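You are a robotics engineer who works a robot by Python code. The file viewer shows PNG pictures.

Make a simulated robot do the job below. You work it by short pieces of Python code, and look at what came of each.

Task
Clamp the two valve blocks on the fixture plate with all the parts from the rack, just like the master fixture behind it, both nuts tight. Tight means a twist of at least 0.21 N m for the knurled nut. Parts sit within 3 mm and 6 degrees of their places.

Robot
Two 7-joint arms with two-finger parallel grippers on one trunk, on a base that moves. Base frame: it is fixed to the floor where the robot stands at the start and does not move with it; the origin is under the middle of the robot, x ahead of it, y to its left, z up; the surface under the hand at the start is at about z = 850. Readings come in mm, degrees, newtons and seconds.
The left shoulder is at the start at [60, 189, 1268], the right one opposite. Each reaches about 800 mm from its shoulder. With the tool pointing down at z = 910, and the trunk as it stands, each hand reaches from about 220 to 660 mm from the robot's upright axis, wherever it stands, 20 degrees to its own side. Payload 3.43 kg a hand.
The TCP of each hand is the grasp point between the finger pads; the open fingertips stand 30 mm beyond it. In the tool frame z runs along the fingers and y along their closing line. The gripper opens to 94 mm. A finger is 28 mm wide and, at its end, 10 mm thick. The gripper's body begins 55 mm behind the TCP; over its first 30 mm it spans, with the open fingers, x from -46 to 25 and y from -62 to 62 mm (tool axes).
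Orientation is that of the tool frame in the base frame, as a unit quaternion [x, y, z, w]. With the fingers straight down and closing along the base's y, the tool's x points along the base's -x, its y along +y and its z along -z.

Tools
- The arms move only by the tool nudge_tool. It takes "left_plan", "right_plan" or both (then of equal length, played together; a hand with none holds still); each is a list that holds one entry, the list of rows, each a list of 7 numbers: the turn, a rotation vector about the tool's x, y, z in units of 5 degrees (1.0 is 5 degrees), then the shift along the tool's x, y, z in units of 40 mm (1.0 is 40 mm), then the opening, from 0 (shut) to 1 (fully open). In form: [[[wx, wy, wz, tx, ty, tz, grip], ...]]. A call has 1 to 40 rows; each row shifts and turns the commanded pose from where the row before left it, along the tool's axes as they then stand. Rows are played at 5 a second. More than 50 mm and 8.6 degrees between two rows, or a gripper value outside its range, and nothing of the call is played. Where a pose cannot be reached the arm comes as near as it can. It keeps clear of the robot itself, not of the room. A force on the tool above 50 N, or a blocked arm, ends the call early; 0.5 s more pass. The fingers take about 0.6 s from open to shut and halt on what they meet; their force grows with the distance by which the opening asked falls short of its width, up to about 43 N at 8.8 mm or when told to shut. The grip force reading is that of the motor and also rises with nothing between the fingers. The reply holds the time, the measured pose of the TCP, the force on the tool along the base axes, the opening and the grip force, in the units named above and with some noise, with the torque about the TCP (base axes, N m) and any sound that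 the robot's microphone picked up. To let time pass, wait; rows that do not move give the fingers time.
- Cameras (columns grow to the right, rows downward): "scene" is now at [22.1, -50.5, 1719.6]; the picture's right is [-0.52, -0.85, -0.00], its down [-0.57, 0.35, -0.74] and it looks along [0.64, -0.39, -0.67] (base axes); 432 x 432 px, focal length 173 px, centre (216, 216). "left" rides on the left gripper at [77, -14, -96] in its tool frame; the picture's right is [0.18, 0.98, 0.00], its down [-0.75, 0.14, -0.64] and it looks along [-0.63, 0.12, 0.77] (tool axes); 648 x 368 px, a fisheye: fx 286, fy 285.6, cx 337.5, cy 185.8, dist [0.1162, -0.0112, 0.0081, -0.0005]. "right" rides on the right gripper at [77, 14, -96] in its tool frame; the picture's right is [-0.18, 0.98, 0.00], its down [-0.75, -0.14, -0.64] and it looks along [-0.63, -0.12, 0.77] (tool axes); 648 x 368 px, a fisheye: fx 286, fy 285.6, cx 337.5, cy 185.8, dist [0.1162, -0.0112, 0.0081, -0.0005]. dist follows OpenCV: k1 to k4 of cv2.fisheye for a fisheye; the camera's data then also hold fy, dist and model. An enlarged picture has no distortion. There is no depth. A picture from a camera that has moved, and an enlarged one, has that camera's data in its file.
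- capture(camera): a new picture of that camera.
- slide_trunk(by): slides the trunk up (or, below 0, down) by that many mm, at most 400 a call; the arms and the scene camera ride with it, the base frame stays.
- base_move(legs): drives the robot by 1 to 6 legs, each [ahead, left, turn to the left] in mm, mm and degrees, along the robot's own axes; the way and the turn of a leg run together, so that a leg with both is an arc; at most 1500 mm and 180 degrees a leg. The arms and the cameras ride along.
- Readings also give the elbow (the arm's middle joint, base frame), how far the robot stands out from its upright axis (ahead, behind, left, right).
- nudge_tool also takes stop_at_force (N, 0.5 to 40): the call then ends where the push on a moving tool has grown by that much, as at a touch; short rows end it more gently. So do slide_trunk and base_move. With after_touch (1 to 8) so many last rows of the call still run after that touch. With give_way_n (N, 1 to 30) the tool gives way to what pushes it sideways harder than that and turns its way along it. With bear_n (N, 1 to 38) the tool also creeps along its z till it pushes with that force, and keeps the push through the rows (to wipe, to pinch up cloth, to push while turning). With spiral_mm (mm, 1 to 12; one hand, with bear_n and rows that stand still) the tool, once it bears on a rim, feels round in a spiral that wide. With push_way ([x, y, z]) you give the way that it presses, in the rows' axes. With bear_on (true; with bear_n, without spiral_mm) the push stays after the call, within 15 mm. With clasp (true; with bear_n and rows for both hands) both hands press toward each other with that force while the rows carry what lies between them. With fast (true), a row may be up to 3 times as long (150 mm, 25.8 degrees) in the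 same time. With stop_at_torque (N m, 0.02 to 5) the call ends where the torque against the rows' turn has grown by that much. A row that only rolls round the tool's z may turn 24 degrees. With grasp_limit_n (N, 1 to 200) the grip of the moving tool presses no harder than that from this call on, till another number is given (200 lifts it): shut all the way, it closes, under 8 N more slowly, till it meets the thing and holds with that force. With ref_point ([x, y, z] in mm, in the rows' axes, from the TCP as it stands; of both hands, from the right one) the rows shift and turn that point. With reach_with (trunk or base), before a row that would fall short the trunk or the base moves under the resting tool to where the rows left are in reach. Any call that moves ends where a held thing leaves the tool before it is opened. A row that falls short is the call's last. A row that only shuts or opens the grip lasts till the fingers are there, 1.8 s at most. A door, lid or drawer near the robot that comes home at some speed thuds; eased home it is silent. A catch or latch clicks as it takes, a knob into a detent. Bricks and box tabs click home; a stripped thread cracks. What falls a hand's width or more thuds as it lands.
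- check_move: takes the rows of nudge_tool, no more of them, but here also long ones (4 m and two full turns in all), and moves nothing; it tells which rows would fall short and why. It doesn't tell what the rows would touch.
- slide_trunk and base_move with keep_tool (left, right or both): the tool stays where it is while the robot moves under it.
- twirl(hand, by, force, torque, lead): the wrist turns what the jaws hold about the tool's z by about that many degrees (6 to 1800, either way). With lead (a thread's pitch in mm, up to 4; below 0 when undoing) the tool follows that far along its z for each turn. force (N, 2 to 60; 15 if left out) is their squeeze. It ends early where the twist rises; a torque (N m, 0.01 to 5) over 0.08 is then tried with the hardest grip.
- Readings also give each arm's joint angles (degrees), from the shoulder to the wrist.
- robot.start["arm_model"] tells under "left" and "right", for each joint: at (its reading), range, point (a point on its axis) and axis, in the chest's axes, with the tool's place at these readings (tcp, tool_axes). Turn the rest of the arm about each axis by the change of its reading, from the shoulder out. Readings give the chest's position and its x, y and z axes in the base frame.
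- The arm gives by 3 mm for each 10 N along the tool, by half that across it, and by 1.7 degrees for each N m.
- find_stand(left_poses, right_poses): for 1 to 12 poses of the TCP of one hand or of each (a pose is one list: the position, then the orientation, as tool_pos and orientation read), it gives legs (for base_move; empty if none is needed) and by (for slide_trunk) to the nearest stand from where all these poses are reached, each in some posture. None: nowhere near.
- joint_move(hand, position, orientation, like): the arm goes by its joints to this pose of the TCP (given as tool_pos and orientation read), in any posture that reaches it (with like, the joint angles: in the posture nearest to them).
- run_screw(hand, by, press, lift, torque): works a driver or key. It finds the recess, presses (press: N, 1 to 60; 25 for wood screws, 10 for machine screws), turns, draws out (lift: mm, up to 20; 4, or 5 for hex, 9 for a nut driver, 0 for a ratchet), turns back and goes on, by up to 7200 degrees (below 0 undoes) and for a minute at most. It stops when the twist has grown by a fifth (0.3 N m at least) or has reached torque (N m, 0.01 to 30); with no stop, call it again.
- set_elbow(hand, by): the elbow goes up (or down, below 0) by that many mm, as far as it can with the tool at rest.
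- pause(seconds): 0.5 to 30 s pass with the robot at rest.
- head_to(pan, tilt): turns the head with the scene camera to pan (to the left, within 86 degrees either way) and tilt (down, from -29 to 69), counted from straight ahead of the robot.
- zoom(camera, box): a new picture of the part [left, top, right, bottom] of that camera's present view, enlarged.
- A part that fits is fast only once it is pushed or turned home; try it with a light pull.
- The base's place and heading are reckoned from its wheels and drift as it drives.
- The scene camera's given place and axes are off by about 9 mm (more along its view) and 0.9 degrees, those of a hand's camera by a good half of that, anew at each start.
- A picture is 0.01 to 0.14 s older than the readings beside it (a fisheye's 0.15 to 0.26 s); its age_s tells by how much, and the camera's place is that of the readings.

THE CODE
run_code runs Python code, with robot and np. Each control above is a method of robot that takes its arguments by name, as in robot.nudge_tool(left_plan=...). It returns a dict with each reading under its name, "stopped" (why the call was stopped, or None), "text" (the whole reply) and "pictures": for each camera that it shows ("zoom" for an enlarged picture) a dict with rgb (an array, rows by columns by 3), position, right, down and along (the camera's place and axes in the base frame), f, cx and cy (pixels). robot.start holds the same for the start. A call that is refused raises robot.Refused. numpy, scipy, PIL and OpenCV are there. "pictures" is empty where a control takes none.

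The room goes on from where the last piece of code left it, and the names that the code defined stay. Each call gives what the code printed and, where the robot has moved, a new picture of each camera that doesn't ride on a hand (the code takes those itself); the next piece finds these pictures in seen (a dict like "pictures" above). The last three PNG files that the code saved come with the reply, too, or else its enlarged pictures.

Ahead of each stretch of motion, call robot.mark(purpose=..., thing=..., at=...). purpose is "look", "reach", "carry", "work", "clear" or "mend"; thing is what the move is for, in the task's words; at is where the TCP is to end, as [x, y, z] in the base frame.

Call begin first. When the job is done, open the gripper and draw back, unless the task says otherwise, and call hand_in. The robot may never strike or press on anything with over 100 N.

Request:
begin()

```text
The code runs in /workdir/runs/start0.
clock: 0.0
left_tool_pos: [464.2, -52.3, 1154.7]
left_orientation: [0.0, 1.0, 0.001, -0.001]
left_force: [0.4, 0.1, -0.3]
left_wrist_torque: [-0.01, 0.01, 0.0]
left_finger_gap: 94.2
left_grasp_force: 0.0
left_joint angles: [-30.7, 41.2, -3.2, 87.9, 0.0, 54.1, 30.7]
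left_elbow: [258.2, 71.1, 1492.1]
right_tool_pos: [302.0, -321.9, 1077.3]
right_orientation: [-0.001, 1.0, 0.001, -0.001]
right_force: [-0.5, 0.7, -0.1]
right_wrist_torque: [0.03, 0.01, 0.01]
right_finger_gap: 94.1
right_grasp_force: 0.0
right_joint angles: [28.5, 12.1, 24.8, 124.9, 0.0, 18.2, -28.5]
right_elbow: [198.5, -263.7, 1528.9]
trunk travel left (down, up): [-840.0, 150.0]
robot x, y, heading: [-1.8, 2.5, -0.1]
stands out: [518.0, 255.0, 277.0, 383.0]
chest position: [1.8, -1.7, 1267.6]
chest axes: [[1.0, 0.0, -0.0014], [0.0, 1.0, 0.0011], [0.0014, -0.0011, 1.0]]
head pan, tilt: [-31.4, 41.8]
at 0 s; pictures: scene
```

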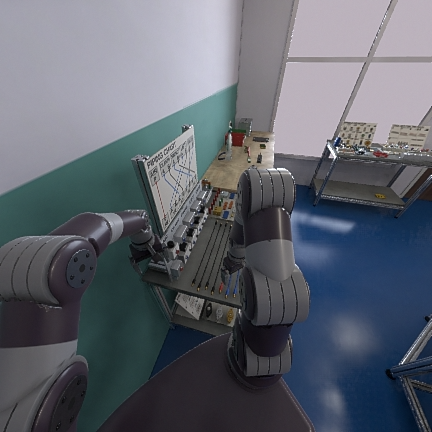

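```python
from PIL import Image
import json
print({k:(v if k!='pictures' else None) for k,v in robot.start.items() if k!='text'})
def save(p,name,scale=1):
    im=Image.fromarray(p['rgb'])
    if scale!=1: im=im.resize((int(im.width*scale),int(im.height*scale)),Image.LANCZOS)
    im.save(name)
z=robot.zoom(camera='scene',box=[120,170,280,330])
print(z['text'])
save(z['pictures']['zoom'],'z.png')
l=robot.capture(camera='left'); r=robot.capture(camera='right')
save(l['pictures']['left'],'l.png',2); save(r['pictures']['right'],'r.png',2)
print({k:v for k,v in l['pictures']['left'].items() if k!='rgb'})
```

```text
{'stopped': None, 'clock': 0.0, 'left_tool_pos': [464.2, -52.3, 1154.7], 'left_orientation': [0.0, 1.0, 0.001, -0.001], 'left_force': [0.4, 0.1, -0.3], 'left_wrist_torque': [-0.01, 0.01, 0.0], 'left_finger_gap': 94.2, 'left_grasp_force': 0.0, 'left_joint angles': [-30.7, 41.2, -3.2, 87.9, 0.0, 54.1, 30.7], 'left_elbow': [258.2, 71.1, 1492.1], 'right_tool_pos': [302.0, -321.9, 1077.3], 'right_orientation': [-0.001, 1.0, 0.001, -0.001], 'right_force': [-0.5, 0.7, -0.1], 'right_wrist_torque': [0.03, 0.01, 0.01], 'right_finger_gap': 94.1, 'right_grasp_force': 0.0, 'right_joint angles': [28.5, 12.1, 24.8, 124.9, 0.0, 18.2, -28.5], 'right_elbow': [198.5, -263.7, 1528.9], 'trunk travel left (down, up)': [-840.0, 150.0], 'robot x, y, heading': [-1.8, 2.5, -0.1], 'stands out': [518.0, 255.0, 277.0, 383.0], 'chest position': [1.8, -1.7, 1267.6], 'chest axes': [[1.0, 0.0, -0.0014], [0.0, 1.0, 0.0011], [0.0014, -0.0011, 1.0]], 'head pan, tilt': [-31.4, 41.8], 'pictures': None, 'arm_model': {'left': {'at': [-30.74, 41.22, -3.22, 87.9, -0.01, 54.07, 30.75], 'range': [[-129.0, 129.0], [-18.0, 155.0], [-26.0, 95.0], [2.0, 147.0], [-164.0, 164.0], [-115.0, 55.0], [-172.0, 172.0]],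 'point': [[58.3, 190.1, -99.7], [58.2, 190.2, 0.3], [147.9, 136.9, 119.9], [255.3, 73.1, 223.9], [333.0, 26.8, 201.4], [461.2, -49.4, 93.8], [461.4, -49.5, 23.8]], 'axis': [[-0.0014, 0.0011, 1.0], [0.5111, 0.8595, -0.0002], [0.5111, 0.8595, -0.0002], [0.5111, 0.8595, -0.0002], [-0.697, 0.4147, 0.585], [0.5113, 0.8594, 0.0], [-0.0019, 0.0012, 1.0]], 'slides': [False, False, False, False, False, False, False], 'tcp': [461.6, -49.7, -111.2], 'tool_axes': [[-1.0, 0.0, -0.0019], [0.0, 1.0, -0.0012], [0.0019, -0.0012, -1.0]]}, 'right': {'at': [28.53, 12.06, 24.75, 124.94, 0.01, 18.23, -28.54], 'range': [[-129.0, 129.0], [-18.0, 155.0], [-26.0, 95.0], [2.0, 147.0], [-164.0, 164.0], [-115.0, 55.0], [-172.0, 172.0]], 'point': [[58.3, -187.5, -99.3], [58.2, -187.4, 0.7], [87.1, -203.1, 156.0], [194.9, -261.7, 262.6], [247.8, -290.4, 191.3], [298.6, -318.1, 16.8], [298.7, -318.2, -53.2]], 'axis': [[0.0014, -0.0011, -1.0], [0.4777, 0.8785, -0.0003], [0.4777, 0.8785, -0.0003], [0.4777, 0.8785, -0.0003], [0.2765, -0.1507, -0.9491], [0.4778, 0.8784, -0.0002], [0.0018, -0.0012, -1.0]], 'slides': [False, False, False, False, False, False, False], 'tcp': [299.0, -318.4, -188.2], 'tool_axes': [[-1.0, 0.0, -0.0018], [0.0, 1.0, -0.0012], [0.0018, -0.0012, -1.0]]}}}
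2.70 times; it has an f, cx and cy of its own
{'position': array([ 388.4,  -65.9, 1249.7]), 'right': array([-0.1835,  0.983 ,  0.0014]), 'down': array([0.755 , 0.1401, 0.6405]), 'along': array([ 0.6295,  0.1186, -0.7679]), 'f': 286.0, 'cx': 337.5, 'cy': 185.8, 'fy': 285.6, 'dist': array([ 0.1162, -0.0112,  0.0081, -0.0005]), 'model': 'fisheye', 'age_s': 0.232}
at 0 s; pictures: z.png, l.png, r.png
```

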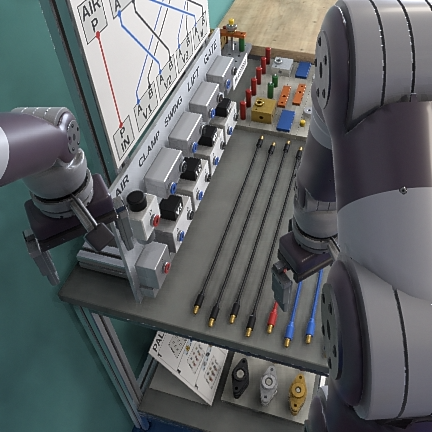

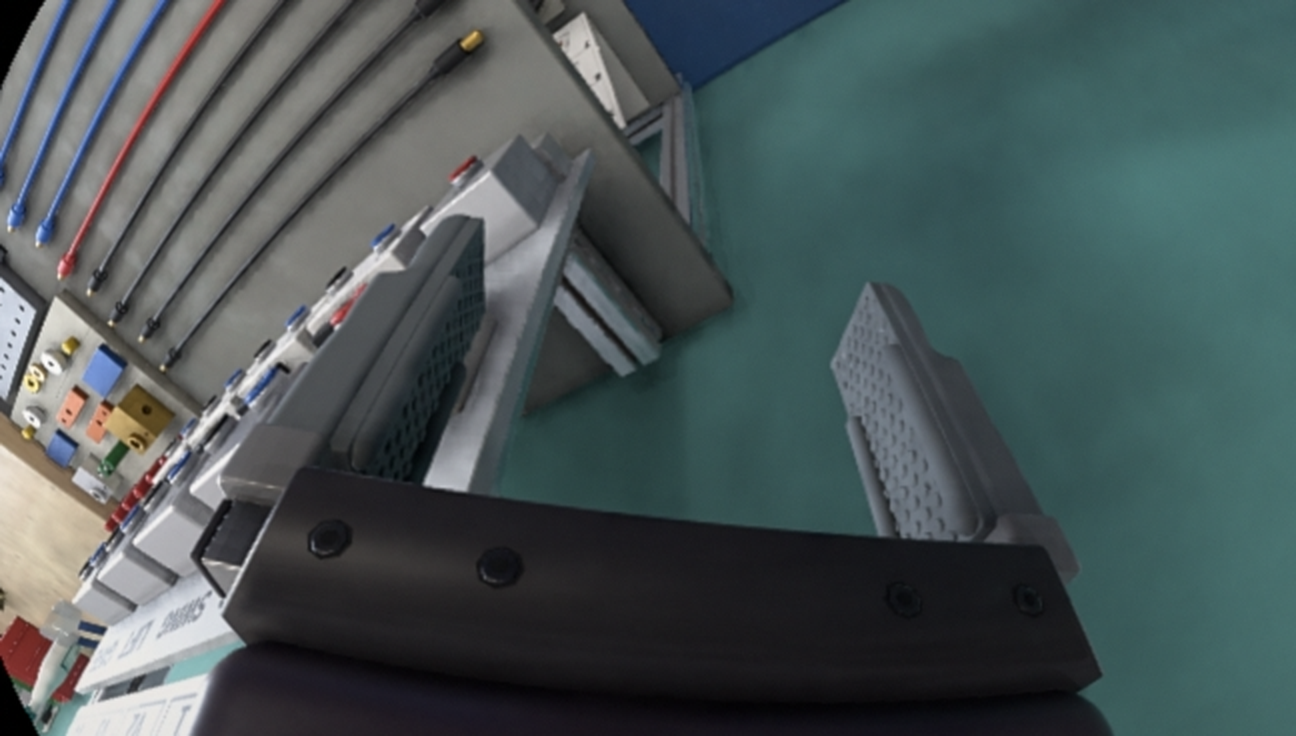

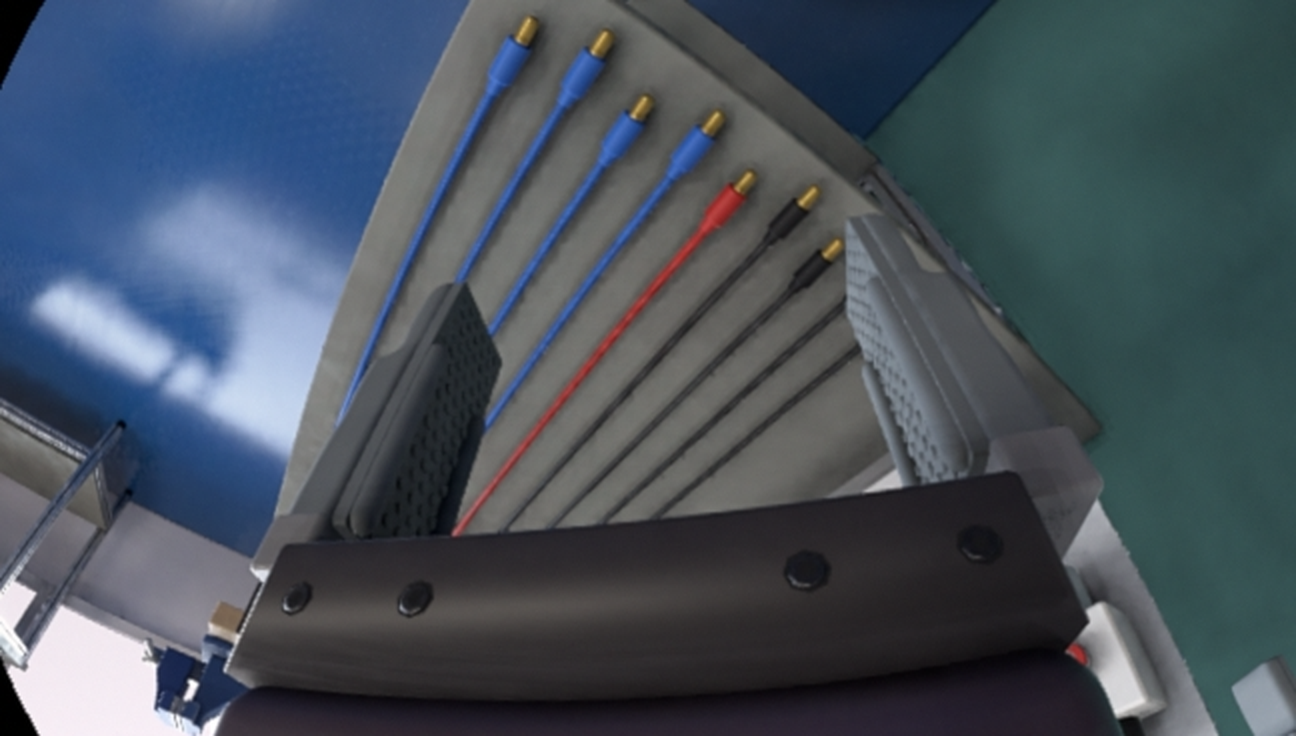

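```python
z=robot.zoom(camera='scene',box=[190,165,262,237]); save(z['pictures']['zoom'],'z.png',2)
z=robot.capture(camera='scene'); S0=z['pictures']['scene']; save(S0,'s.png',3)
print({k:v for k,v in S0.items() if k!='rgb'})
z=robot.zoom(camera='left',box=[0,110,130,290]); save(z['pictures']['zoom'],'z2.png',2)
print({k:v for k,v in z['pictures']['zoom'].items() if k!='rgb'}, z['pictures']['zoom']['rgb'].shape)
```

```text
{'position': array([  22.1,  -50.5, 1719.6]), 'right': array([-5.215e-01, -8.533e-01, -2.000e-04]), 'down': array([-0.5694,  0.3482, -0.7447]), 'along': array([ 0.6355, -0.3883, -0.6674]), 'f': 173.4, 'cx': 216.0, 'cy': 216.0, 'age_s': 0.024}
{'position': array([ 388.4,  -65.9, 1249.7]), 'right': array([-0.1835,  0.983 ,  0.0014]), 'down': array([0.755 , 0.1401, 0.6405]), 'along': array([ 0.6295,  0.1186, -0.7679]), 'f': 646.7, 'cx': 1180.3, 'cy': 271.1, 'age_s': 0.232} (648, 648, 3)
at 0 s; pictures: z.png, s.png, z2.png
```

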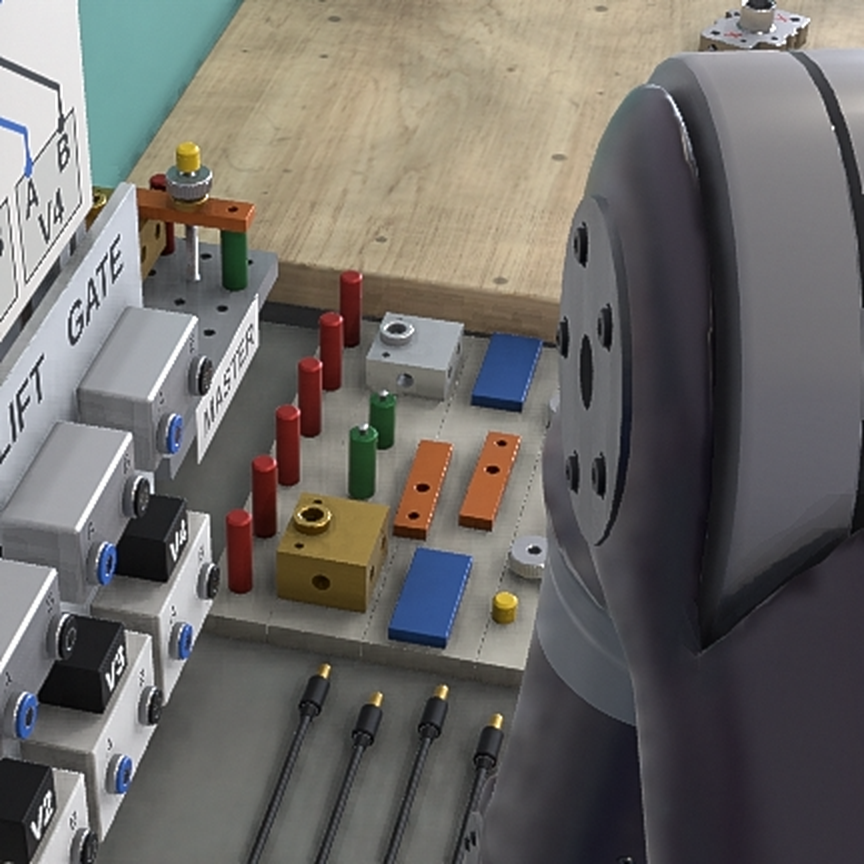

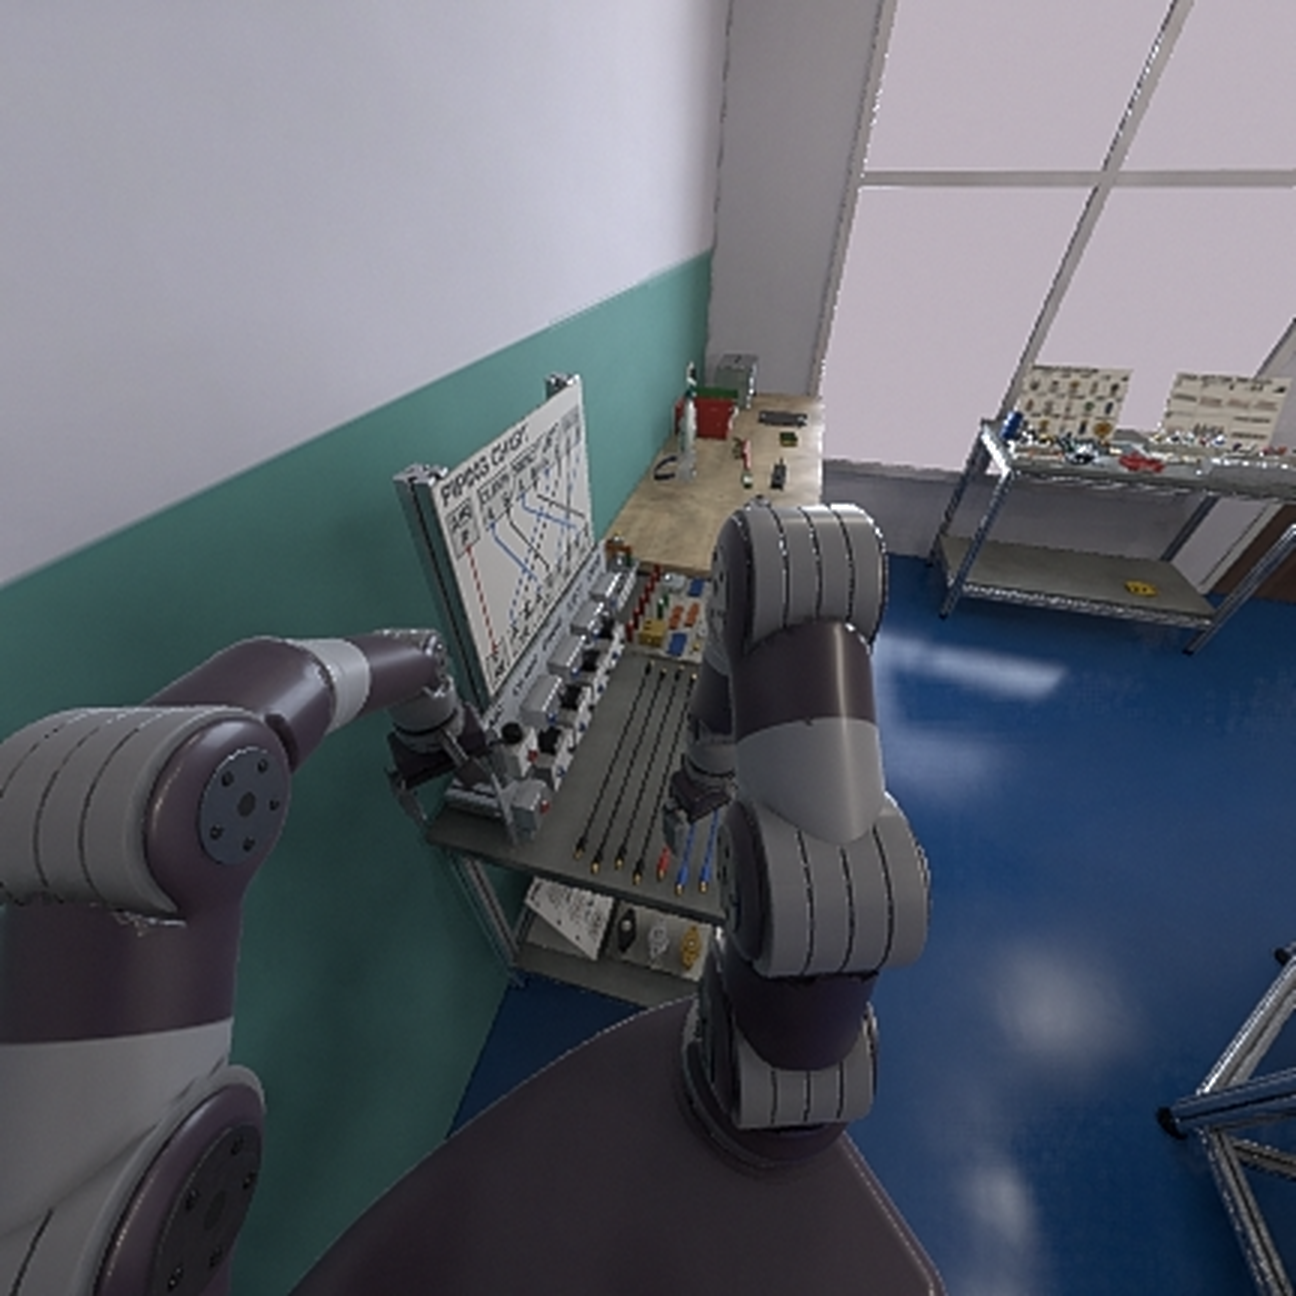

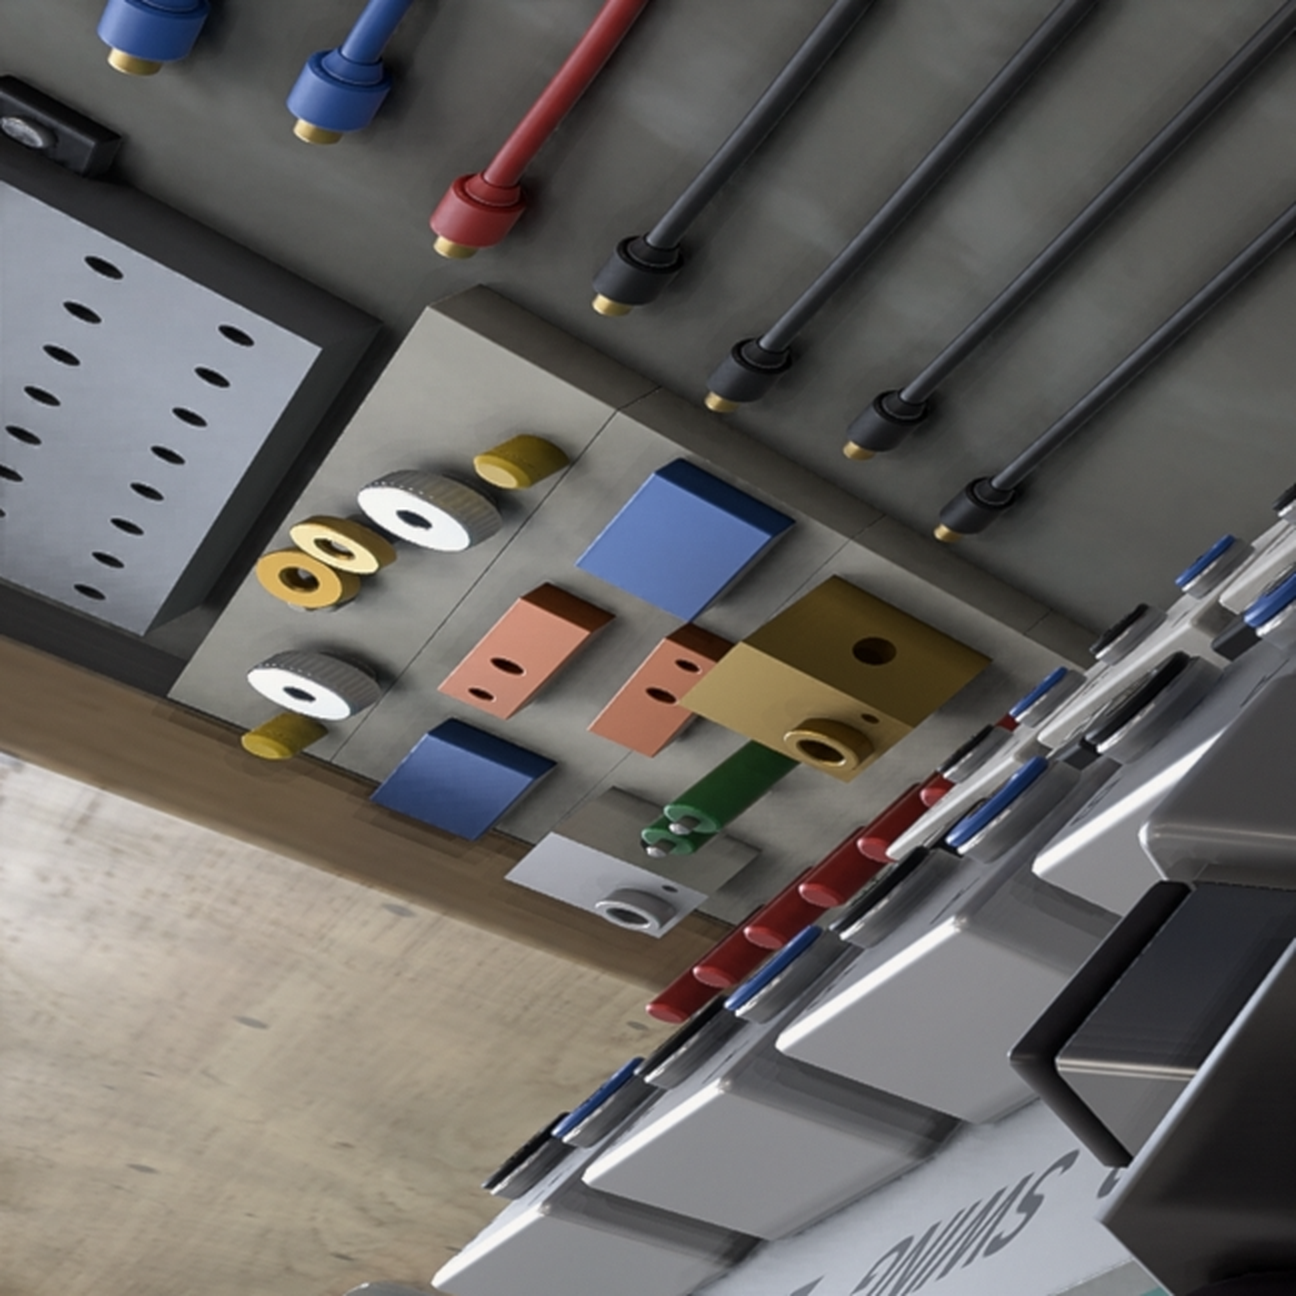

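```python
import cv2
from scipy.spatial.transform import Rotation as Rot
np.set_printoptions(precision=1,suppress=True,linewidth=150)
def ray(p,u,v):
    if p.get('model')=='fisheye':
        K=np.array([[p['f'],0,p['cx']],[0,p['fy'],p['cy']],[0,0,1.]])
        xd=(u-p['cx'])/p['f']; yd=(v-p['cy'])/p['fy']; td=np.hypot(xd,yd); k=p['dist']; t=td
        for i in range(20):
            t-= (t*(1+k[0]*t**2+k[1]*t**4+k[2]*t**6+k[3]*t**8)-td)/(1+3*k[0]*t**2+5*k[1]*t**4+7*k[2]*t**6+9*k[3]*t**8)
        s=np.sin(t)/max(td,1e-9)
        c=np.array([xd*s,yd*s,np.cos(t)])
    else:
        c=np.array([(u-p['cx'])/p['f'],(v-p['cy'])/p.get('fy',p['f']),1.])
    d=c[0]*np.array(p['right'])+c[1]*np.array(p['down'])+c[2]*np.array(p['along'])
    return d/np.linalg.norm(d)
def onz(p,u,v,z):
    d=ray(p,u,v); o=np.array(p['position']); return o+d*(z-o[2])/d[2]
def proj(p,X):
    d=np.array(X,float)-p['position']; x,y,zz=d@p['right'],d@p['down'],d@p['along']
    if p.get('model')=='fisheye':
        r=np.hypot(x,y); t=np.arctan2(r,zz); k=p['dist']; td=t*(1+k[0]*t**2+k[1]*t**4+k[2]*t**6+k[3]*t**8)
        return np.array([p['cx']+p['f']*td*x/max(r,1e-9),p['cy']+p['fy']*td*y/max(r,1e-9)])
    return np.array([p['cx']+p['f']*x/zz,p['cy']+p.get('fy',p['f'])*y/zz])
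def tri(obs):
    A=np.zeros((3,3));b=np.zeros(3)
    for p,u,v in obs:
        d=ray(p,u,v);M=np.eye(3)-np.outer(d,d);A+=M;b+=M@p['position']
    X=np.linalg.solve(A,b)
    return X,[round(float(np.linalg.norm(np.cross(ray(p,u,v),X-p['position']))),1) for p,u,v in obs]
ZL=z['pictures']['zoom']; L0=l['pictures']['left']; R0=r['pictures']['right']
ZS=robot.zoom(camera='scene',box=[190,165,262,237])['pictures']['zoom']
print('cap',tri([(ZS,505/2,600/2),(ZL,503/2,467/2)]))
print('boss',tri([(ZS,312/2,514/2),(ZL,817/2,745/2)]))
print('boss2',tri([(ZS,397/2,329/2),(ZL,627/2,914/2)]))
print('bench corner',tri([(S0,425/3,833/3),(L0,732/2,296/2)]))
for n,(u,v) in dict(c1=(425,833),e1=(720,918),wall=(620,540),wall2=(705,395),far=(822,398),front=(822,500),master=(620,550)).items(): print(n,onz(S0,u/3,v/3,850))
for n,(u,v) in dict(a=(470,3),b=(330,330),c=(280,520),d=(625,3),e=(1098,432)).items(): print(n,onz(R0,u/2,v/2,850))
for n,(u,v) in dict(a=(0,182),b=(320,348),c=(143,636),d=(385,322),e=(428,305),f=(168,697)).items(): print('plate',n,onz(ZL,u/2,v/2,870))
for n,(u,v) in dict(wall=(450,1135),wall2=(505,988),leg=(515,985),cartleg=(1165,1120),cart2=(945,612),cart3=(1190,652),w=(1290,600),w2=(900,555)).items(): print('floor',n,onz(S0,u/3,v/3,0))
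```

```text
cap (array([ 757.3, -633.6,  896.6]), [1.8, 1.8])
boss (array([ 845. , -553.4,  933.8]), [0.1, 0.1])
boss2 (array([ 997.8, -713.4,  922.1]), [1.0, 1.0])
bench corner (array([672.8,  46.7, 785.8]), [7.0, 7.0])
c1 [634.6  44.  850. ]
e1 [ 243.  -319.2  850. ]
wall [1347.9 -753.7  850. ]
wall2 [ 2458.8 -1905.6   850. ]
far [ 2085.9 -2413.    850. ]
front [ 1211.3 -1525.5   850. ]
master [1293.8 -723.6  850. ]
a [ 226.1 -413.9  850. ]
b [ 403.9 -602.5  850. ]
c [ 623.1 -826.8  850. ]
d [ 245.6 -335.   850. ]
e [637.9  23.  850. ]
plate a [ 690.2 -752.   870. ]
plate b [ 741.5 -702.9  870. ]
plate c [ 912.4 -882.4  870. ]
plate d [ 725.8 -673.5  870. ]
plate e [ 715.8 -654.6  870. ]
plate f [ 952.8 -904.   870. ]
floor wall [401.4 280.3   0. ]
floor wall2 [628.1  59.5   0. ]
floor leg [620.3  32.4   0. ]
floor cartleg [ -489.2 -1228.8     0. ]
floor cart2 [ 1075.  -2561.8     0. ]
floor cart3 [  246.2 -3305.9     0. ]
floor w [  149.7 -4281.1     0. ]
floor w2 [ 1581.8 -2830.6     0. ]
at 0 s; pictures: 008_zoom.png
```

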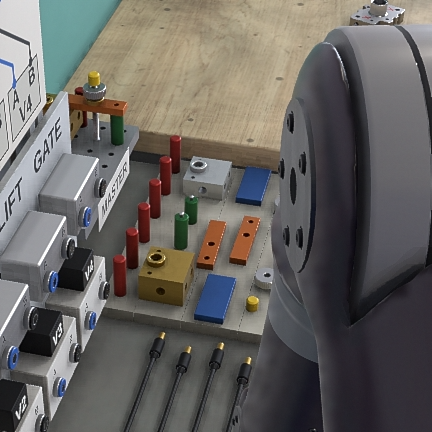

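```python
th=np.radians(43.9); N=np.array([np.cos(th),np.sin(th),0]); T=np.array([np.sin(th),-np.cos(th),0])
def nt(X): return np.array([X@N,X@T,X[2]])
def fromnt(n,t,z): return n*N+t*T+np.array([0,0,z])
for n,a,b in [('pin6',(350,275),(665,1008)),('pin5',(331,317),(712,972)),('pin4',(310,362),(765,935)),('pin3',(287,410),(819,895)),('green',(363,427),(680,828)),('green2',(383,393),(655,852)),('hole',(492,469),(508,665)),('blue',(444,633),(680,458)),('nut',(534,550),(414,519))]:
    X,e=tri([(ZS,a[0]/2,a[1]/2),(ZL,b[0]/2,b[1]/2)]); print(n,X,nt(X),e)
def qdown(yaw):
    return (Rot.from_euler('z',yaw,degrees=True)*Rot.from_quat([0,1,0,0])).as_quat()
poses=[list(fromnt(n,t,zz))+list(qdown(43.9)) for n,t,zz in [(280,1000,910),(280,1280,910),(280,1000,1000),(280,1280,1000),(-80,1040,900),(-80,1240,900),(-80,1040,1030),(-80,1240,1030)]]
for k in ['right_poses','left_poses']:
    a=robot.find_stand(**{k:poses}); print(a['text'])
z=robot.zoom(camera='scene',box=[140,260,260,380]); save(z['pictures']['zoom'],'z.png',2)
z=robot.zoom(camera='right',box=[280,0,560,220]); save(z['pictures']['zoom'],'z2.png',1.5)
z=robot.zoom(camera='left',box=[0,30,100,220]); save(z['pictures']['zoom'],'z3.png',1.5); ZL2=z['pictures']['zoom']
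```

```text
pin6 [1041.2 -704.6  942.5] [ 261.6 1229.7  942.5] [1.1, 1.1]
pin5 [1004.9 -666.7  942.4] [ 261.8 1177.2  942.4] [0.9, 0.9]
pin4 [ 968.7 -627.8  942.5] [ 262.7 1124.   942.5] [0.4, 0.4]
pin3 [ 930.  -587.1  944.2] [ 263.  1067.9  944.2] [0.2, 0.2]
green [ 897.  -621.5  939.8] [ 215.4 1069.8  939.8] [1.1, 1.1]
green2 [ 933.2 -659.8  929.3] [ 214.9 1122.5  929.3] [1.4, 1.4]
hole [ 865.7 -700.2  896.4] [ 138.3 1104.8  896.4] [1.9, 1.9]
blue [ 759.7 -593.9  883.5] [135.6 954.7 883.5] [1.2, 1.2]
nut [ 783.3 -673.   900.4] [  97.8 1028.   900.4] [2.6, 2.6]
legs: None
by: None
legs: None
by: None
at 0 s; pictures: scene, z.png, z2.png, z3.png
```

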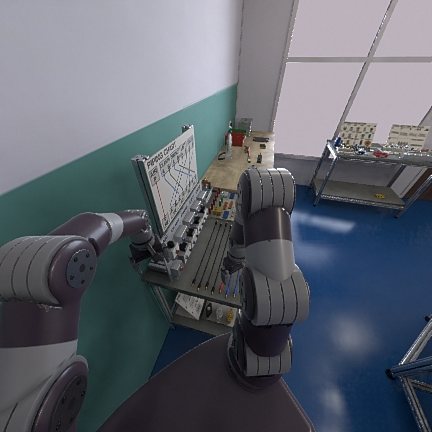

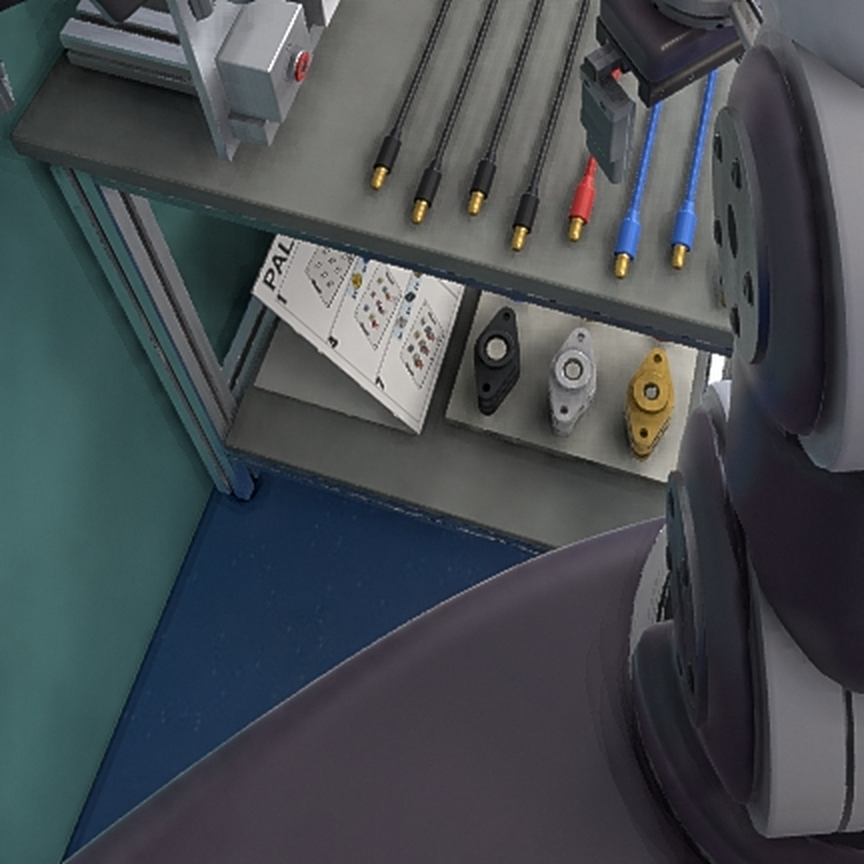

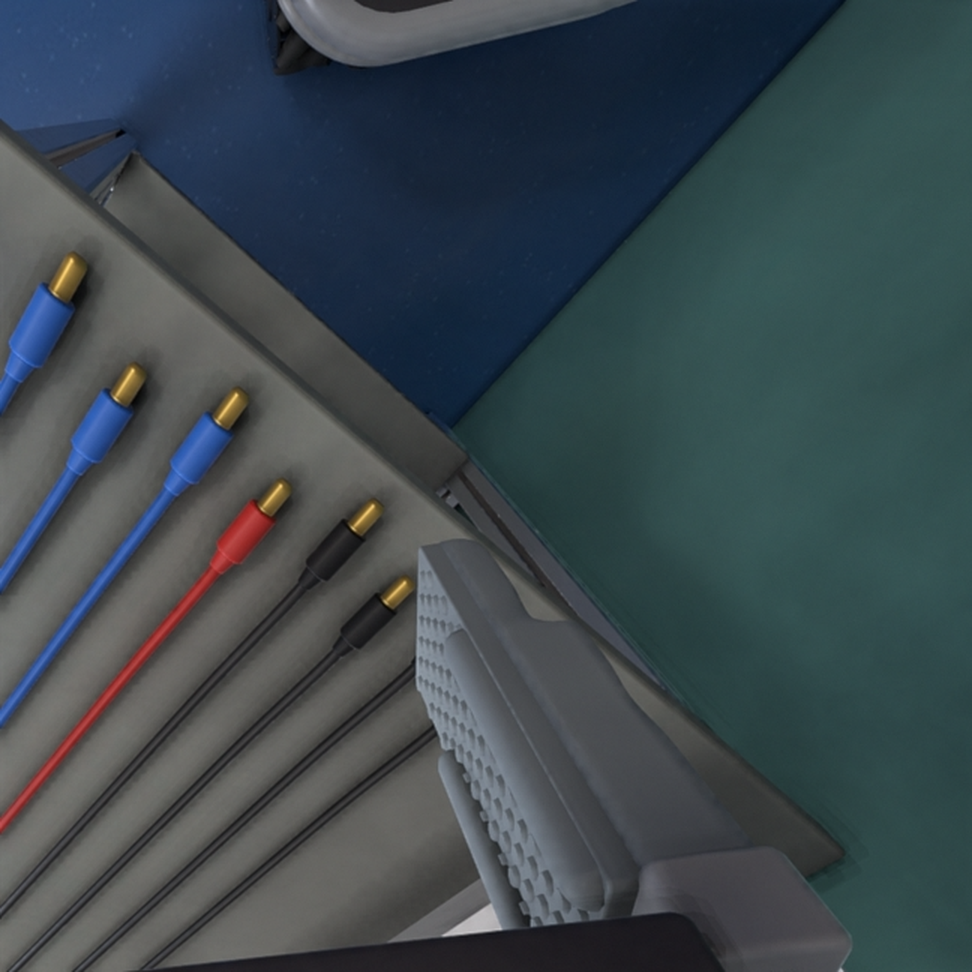

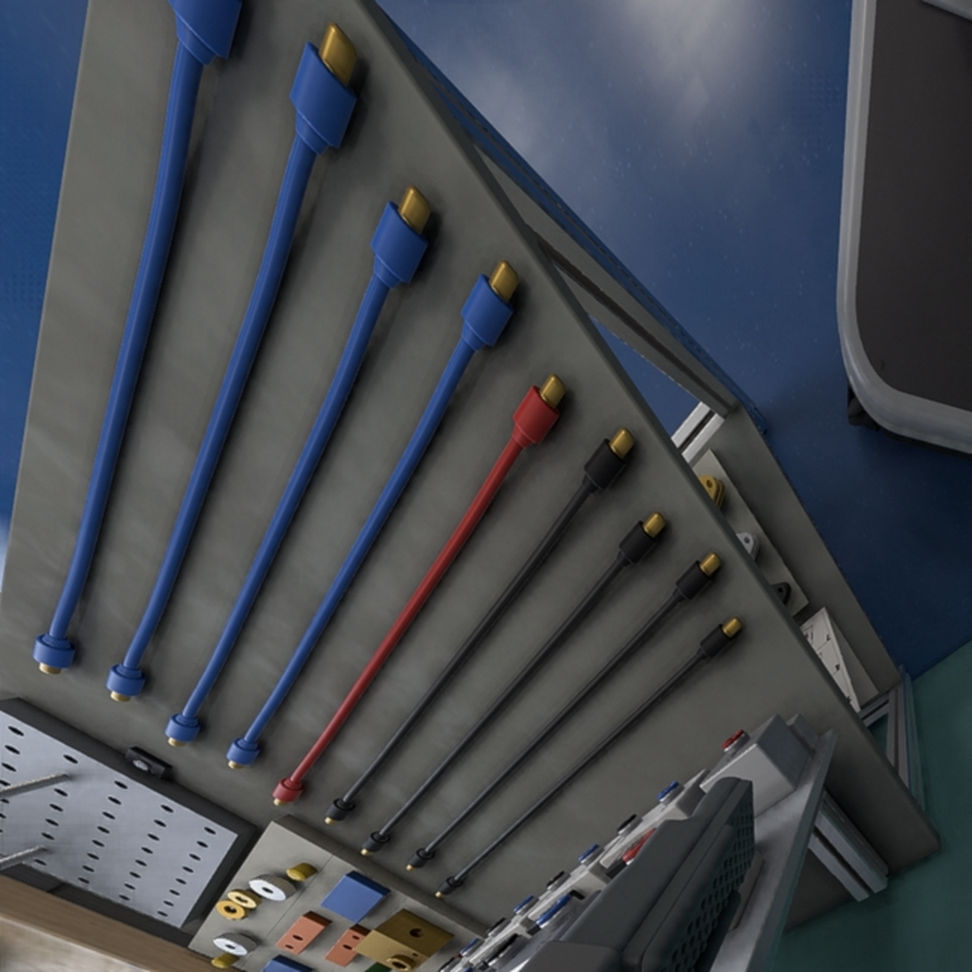

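```python
ZR=robot.zoom(camera='right',box=[280,0,560,220])['pictures']['zoom']
print(ZR['rgb'].shape, ZL2['rgb'].shape)
for zz in [0,50,150,250,300]:
    print(zz,'R',[onz(ZR,u/1.5,v/1.5,zz) for u,v in [(275,70),(360,66),(630,3),(280,5)]])
    print(zz,'L',[onz(ZL2,u/1.5,v/1.5,zz) for u,v in [(852,3),(837,300),(850,425),(890,432),(970,455)]])
for u,v in [(90,3),(50,260),(3,590)]: print('edge',nt(onz(ZL2,u/1.5,v/1.5,850)))
for u,v in [(375,3),(650,400),(938,845)]: print('end',nt(onz(ZL2,u/1.5,v/1.5,850)))
for u,v in [(20,698),(255,823),(68,777),(45,850)]: print('plate',nt(onz(ZL2,u/1.5,v/1.5,865)))
print('leg',nt(onz(ZR,125/1.5,130/1.5,0)),nt(onz(ZL2,765/1.5,432/1.5,0)))
print('shelf',tri([(ZR,135/1.5,152/1.5),(ZL2,722/1.5,415/1.5)]))
for k in ['right_poses','left_poses']:
  for pts in [[(262,960,925),(262,1230,925)],[(262,960,925),(262,1230,925),(-60,1100,900)]]:
    poses=[list(fromnt(*p))+list(qdown(43.9)) for p in pts]
    a=robot.find_stand(**{k:poses}); print(a['text'])
```

```text
(648, 648, 3) (648, 648, 3)
0 R [array([ 212.4, -187.3,    0. ]), array([226.4, -93.3,   0. ]), array([228.2, 194.9,   0. ]), array([ 160.9, -176.7,    0. ])]
0 L [array([-175.3, -234.3,    0. ]), array([  75.2, -232. ,    0. ]), array([ 219.2, -192.7,    0. ]), array([ 213.8, -112.4,    0. ]), array([215. ,  55.6,   0. ])]
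50 R [array([ 212.9, -192.4,   50. ]), array([ 226.4, -102.4,   50. ]), array([228.1, 173.6,  50. ]), array([ 163.7, -182.2,   50. ])]
50 L [array([-152.8, -227.5,   50. ]), array([  87.7, -225.4,   50. ]), array([ 225.9, -187.6,   50. ]), array([ 220.8, -110.5,   50. ]), array([222. ,  50.8,  50. ])]
150 R [array([ 214.1, -202.5,  150. ]), array([ 226.3, -120.5,  150. ]), array([227.9, 130.9, 150. ]), array([ 169.2, -193.2,  150. ])]
150 L [array([-107.7, -214. ,  150. ]), array([ 112.8, -212.1,  150. ]), array([ 239.5, -177.5,  150. ]), array([ 234.7, -106.8,  150. ]), array([235.8,  41. , 150. ])]
250 R [array([ 215.2, -212.6,  250. ]), array([ 226.2, -138.6,  250. ]), array([227.7,  88.2, 250. ]), array([ 174.7, -204.2,  250. ])]
250 L [array([ -62.6, -200.6,  250. ]), array([ 137.8, -198.8,  250. ]), array([ 253. , -167.4,  250. ]), array([ 248.7, -103.1,  250. ]), array([249.7,  31.3, 250. ])]
300 R [array([ 215.8, -217.7,  300. ]), array([ 226.2, -147.7,  300. ]), array([227.6,  66.9, 300. ]), array([ 177.5, -209.7,  300. ])]
300 L [array([ -40. , -193.8,  300. ]), array([ 150.4, -192.2,  300. ]), array([ 259.8, -162.3,  300. ]), array([ 255.7, -101.2,  300. ]), array([256.7,  26.4, 300. ])]
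edge [-119.7  514.8  850. ]
edge [-121.3  637.1  850. ]
edge [-123.   904.7  850. ]
end [-50.  408.6 850. ]
end [ 90.2 406.4 850. ]
end [473.7 419.2 850. ]
plate [-95.2 996.4 865. ]
plate [ 50.7 994.8 865. ]
plate [ -62.9 1076.   865. ]
plate [ -65. 1231.  865.]
leg [-85.1 424.    0. ] [-62.3 439.8   0. ]
shelf (array([ 264.8, -354.4,  265.3]), [18.8, 18.8])
legs: None
by: None
legs: None
by: None
legs: [[450.0, -1050.0, 0.0], [0.0, 0.0, -30.0]]
by: -100.0
legs: [[375.0, -975.0, 0.0], [0.0, 0.0, -30.0]]
by: -100.0
at 0 s; pictures: scene, 015_zoom.png
```

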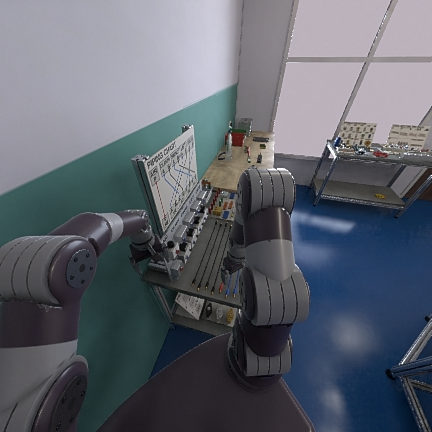

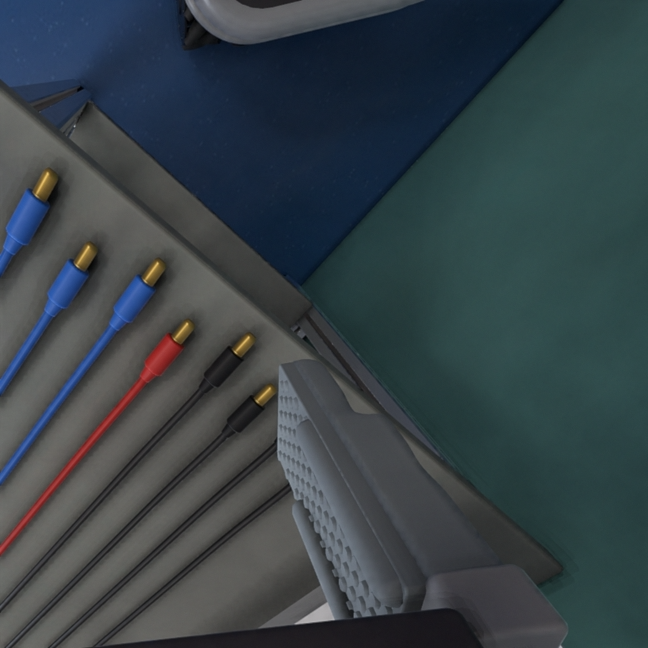

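```python
ZS2=robot.zoom(camera='scene',box=[140,260,260,380])['pictures']['zoom']
X,e=tri([(ZS2,228/2,443/2),(ZL2,897/1.5,686/1.5),(ZR,467/1.5,457/1.5)]); print('shelf rear corner',nt(X),e)
for zz in [100,150,200,250]:
    print(zz,nt(onz(ZR,135/1.5,152/1.5,zz)),nt(onz(ZL2,722/1.5,415/1.5,zz)),nt(onz(ZS2,228/2,443/2,zz)),nt(onz(ZR,467/1.5,457/1.5,zz)))
a=robot.zoom(camera='right',box=[285,0,345,30])['pictures']['zoom']; save(a,'z.png',1.5); ZR2=a
for n,X in dict(a=fromnt(-85,424,0),b=fromnt(-85,424,200),c=fromnt(-85,424,600)).items(): print(proj(L0,X),proj(R0,X),proj(ZL2,X)*1.5)
a=robot.zoom(camera='left',box=[200,0,330,60])['pictures']['zoom']; save(a,'z2.png',1.5); ZL3=a
```

```text
shelf rear corner [452.  438.4 143.6] [16.7, 19.3, 6.7]
100 [-63.1 429.2 100. ] [-96.8 480.4 100. ] [462.6 431.5 100. ] [480.4 438.4 100. ]
150 [-62.5 426.8 150. ] [-82.4 473.3 150. ] [447.7 419.8 150. ] [455.7 435.5 150. ]
200 [-61.9 424.3 200. ] [-68.  466.1 200. ] [432.8 408.1 200. ] [431.1 432.7 200. ]
250 [-61.2 421.9 250. ] [-53.6 459.  250. ] [418.  396.4 250. ] [406.4 429.8 250. ]
[264.4 -76.8] [321.3 -18.8] [762.5 411.3]
[250.2 -86.3] [318.1 -17.7] [731.8 380. ]
[ 196.3 -119.6] [305.3 -13.3] [593.1 238.5]
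at 0 s; pictures: z.png, z2.png
```

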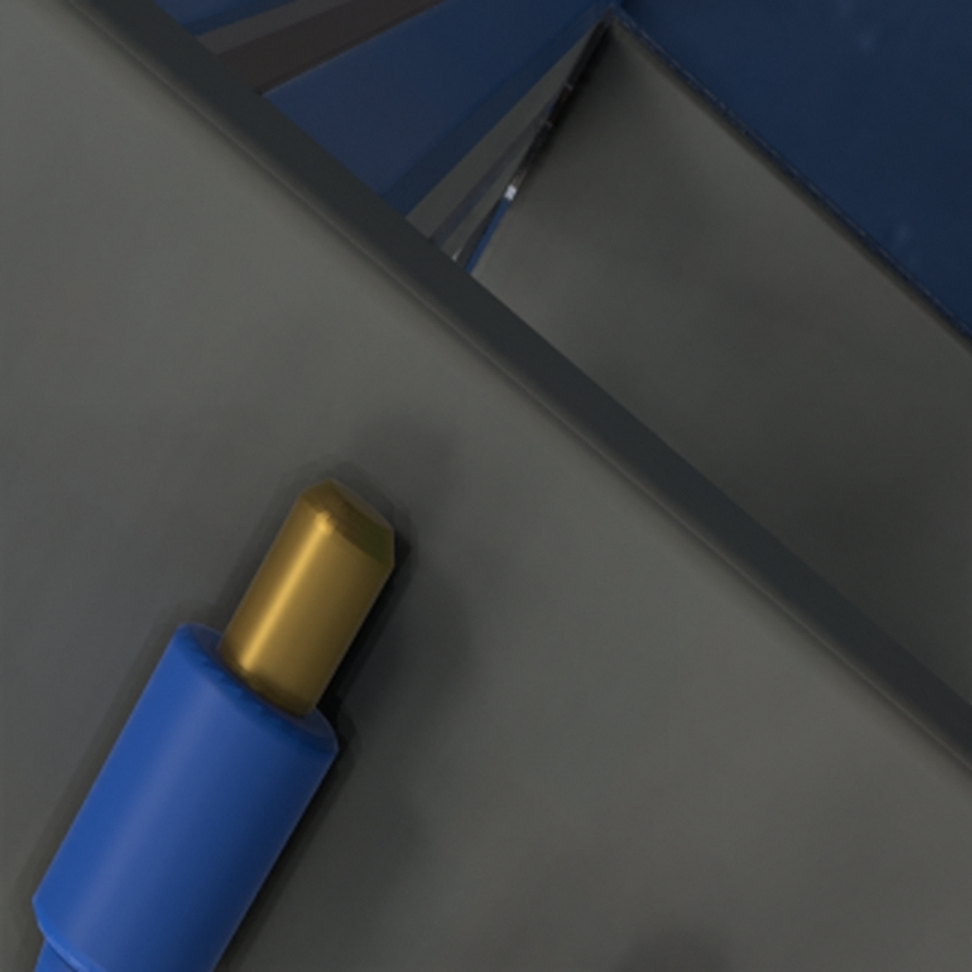

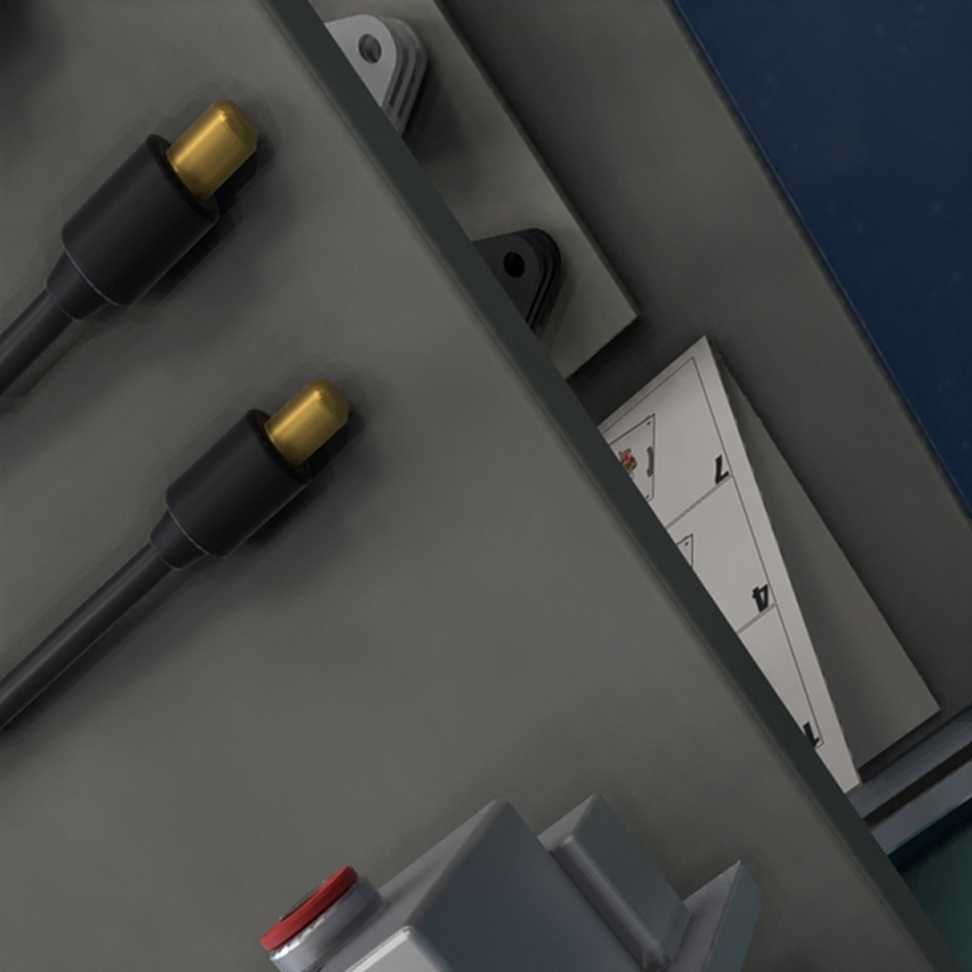

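```python
state=dict(robot.start)
def pose(hand='right',s=None):
    s=s or state
    return np.array(s[hand+'_tool_pos'],float),Rot.from_quat(s[hand+'_orientation'])
def Rdown(yaw): return Rot.from_quat(qdown(yaw))
def rows_between(poses,grips):
    rows=[]
    for (p0,r0),(p1,r1),g in zip(poses[:-1],poses[1:],grips):
        w=(r0.inv()*r1).as_rotvec(degrees=True)/5; t=r0.inv().apply(p1-p0)/40
        rows.append([float(x) for x in list(w)+list(t)]+[float(g)])
    return rows
for rot,n0 in [(30,-421),(40,-427)]:
    hd=43.9+rot
    sh_t=-58*np.sin(np.radians(rot))+189*np.cos(np.radians(rot))
    O=fromnt(n0,1095-sh_t,0); Rb=Rot.from_euler('z',hd,degrees=True)
    pts=[(262,960,1000),(262,960,925),(262,1230,925),(262,1230,1000),(215,1230,900),(0,1230,1000),(-80,1230,900),(-64,1230,1040),(-64,1076,1040),(-80,1076,900),(-80,1020,900),(-80,1020,1000)]
    P=[pose()]+[(Rb.inv().apply(fromnt(*p)-O),Rdown(-rot)) for p in pts]
    print(rot,O,[p[0] for p in P[1:]])
    print(robot.check_move(right_plan=[rows_between(P,[1]*len(pts))])['text'])
```

```text
30 [ 362.5 -983.9    0. ] [array([ 591.7, -341.2, 1000. ]), array([ 591.7, -341.2,  925. ]), array([ 456.7, -575. ,  925. ]), array([ 456.7, -575. , 1000. ]), array([ 416. , -551.5,  900. ]), array([ 229.8, -444. , 1000. ]), array([ 160.5, -404. ,  900. ]), array([ 174.3, -412. , 1040. ]), array([ 251.3, -278.7, 1040. ]), array([ 237.5, -270.7,  900. ]), array([ 265.5, -222.2,  900. ]), array([ 265.5, -222.2, 1000. ])]
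right hand would fall short: row 10 (row 10: the arm would meet the robot's body; short by 111.0 mm and 0.0 degrees; another posture of the arm reaches the last pose; with reach_with the robot looks for a place from which the rows are in reach)
40 [  377.1 -1007.6     0. ] [array([ 545.5, -421.8, 1000. ]), array([ 545.5, -421.8,  925. ]), array([ 371.9, -628.6,  925. ]), array([ 371.9, -628.6, 1000. ]), array([ 335.9, -598.4,  900. ]), array([ 171.2, -460.2, 1000. ]), array([ 109.9, -408.8,  900. ]), array([ 122.2, -419.1, 1040. ]), array([ 221.2, -301.1, 1040. ]), array([ 208.9, -290.8,  900. ]), array([ 244.9, -247.9,  900. ]), array([ 244.9, -247.9, 1000. ])]
right hand would fall short: row 9, 10, 11, 12 (row 9: the arm would meet the robot's body; short by 14.0 mm and 0.0 degrees; another posture of the arm reaches the last pose; with reach_with the robot looks for a place from which the rows are in reach)
at 0 s; pictures: scene
```

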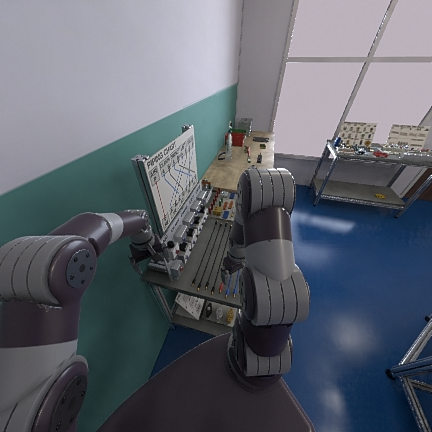

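```python
def test(rot,n0,tc,pts,dz=0,yaw=0):
    hd=43.9+rot
    sh_t=-58*np.sin(np.radians(rot))+189*np.cos(np.radians(rot))
    O=fromnt(n0,tc-sh_t,0); Rb=Rot.from_euler('z',hd,degrees=True)
    P=[pose()]+[(Rb.inv().apply(fromnt(*p)-O)-[0,0,dz],Rdown(-rot+yaw)) for p in pts]
    print(rot,n0,dz,robot.check_move(right_plan=[rows_between(P,[1]*len(pts))])['text'][:200])
near=[(0,1230,1000),(-90,1230,920),(-64,1230,1010),(-64,1076,1010),(-90,1076,980),(-90,1076,920)]
far=[(262,960,1000),(262,960,935),(262,1230,935),(262,1230,1000)]
mid=[(215,960,960),(215,960,905),(215,1230,905),(215,1230,1000)]
for rot,n0 in [(30,-421),(30,-435),(20,-410),(25,-420)]:
    test(rot,n0,1095,far); test(rot,n0,1095,near); test(rot,n0,1095,near,80); test(rot,n0,1095,mid,80)
```

```text
30 -421 0 every row is in reach
30 -421 0 right hand would fall short: row 5, 6 (row 5: the arm would meet the robot's body; short by 31.0 mm and 0.0 degrees; another posture of the arm reaches the last pose; with reach_with the robot looks f
30 -421 80 every row is in reach
30 -421 80 every row is in reach
30 -435 0 right hand would fall short: row 1, 2, 4 (row 1: joint 6 at its end (1 is at the shoulder); short by 7.0 mm and 1.0 degrees; no clear posture reaches the last pose from here; it does with the base 100
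30 -435 0 right hand would fall short: row 5, 6 (row 5: the arm would meet the robot's body; short by 8.0 mm and 0.0 degrees; another posture of the arm reaches the last pose; with reach_with the robot looks fo
30 -435 80 every row is in reach
30 -435 80 every row is in reach
20 -410 0 right hand would fall short: row 1, 2, 3, 4 (row 1: joint 6 at its end (1 is at the shoulder); short by 8.0 mm and 0.0 degrees; no clear posture reaches the last pose from here; it does with the base 
20 -410 0 right hand would fall short: row 5, 6 (row 5: the arm would meet the robot's body; short by 6.0 mm and 0.0 degrees; another posture of the arm reaches the last pose; with reach_with the robot looks fo
20 -410 80 every row is in reach
20 -410 80 every row is in reach
25 -420 0 right hand would fall short: row 1, 4 (row 1: joint 6 at its end (1 is at the shoulder); short by 5.0 mm and 0.0 degrees; the last pose is in reach with the trunk moved by 50.0 mm; with reach_with the
25 -420 0 right hand would fall short: row 5, 6 (row 5: the arm would meet the robot's body; short by 13.0 mm and 0.0 degrees; another posture of the arm reaches the last pose; with reach_with the robot looks f
25 -420 80 every row is in reach
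25 -420 80 every row is in reach
at 0 s; pictures: scene
```

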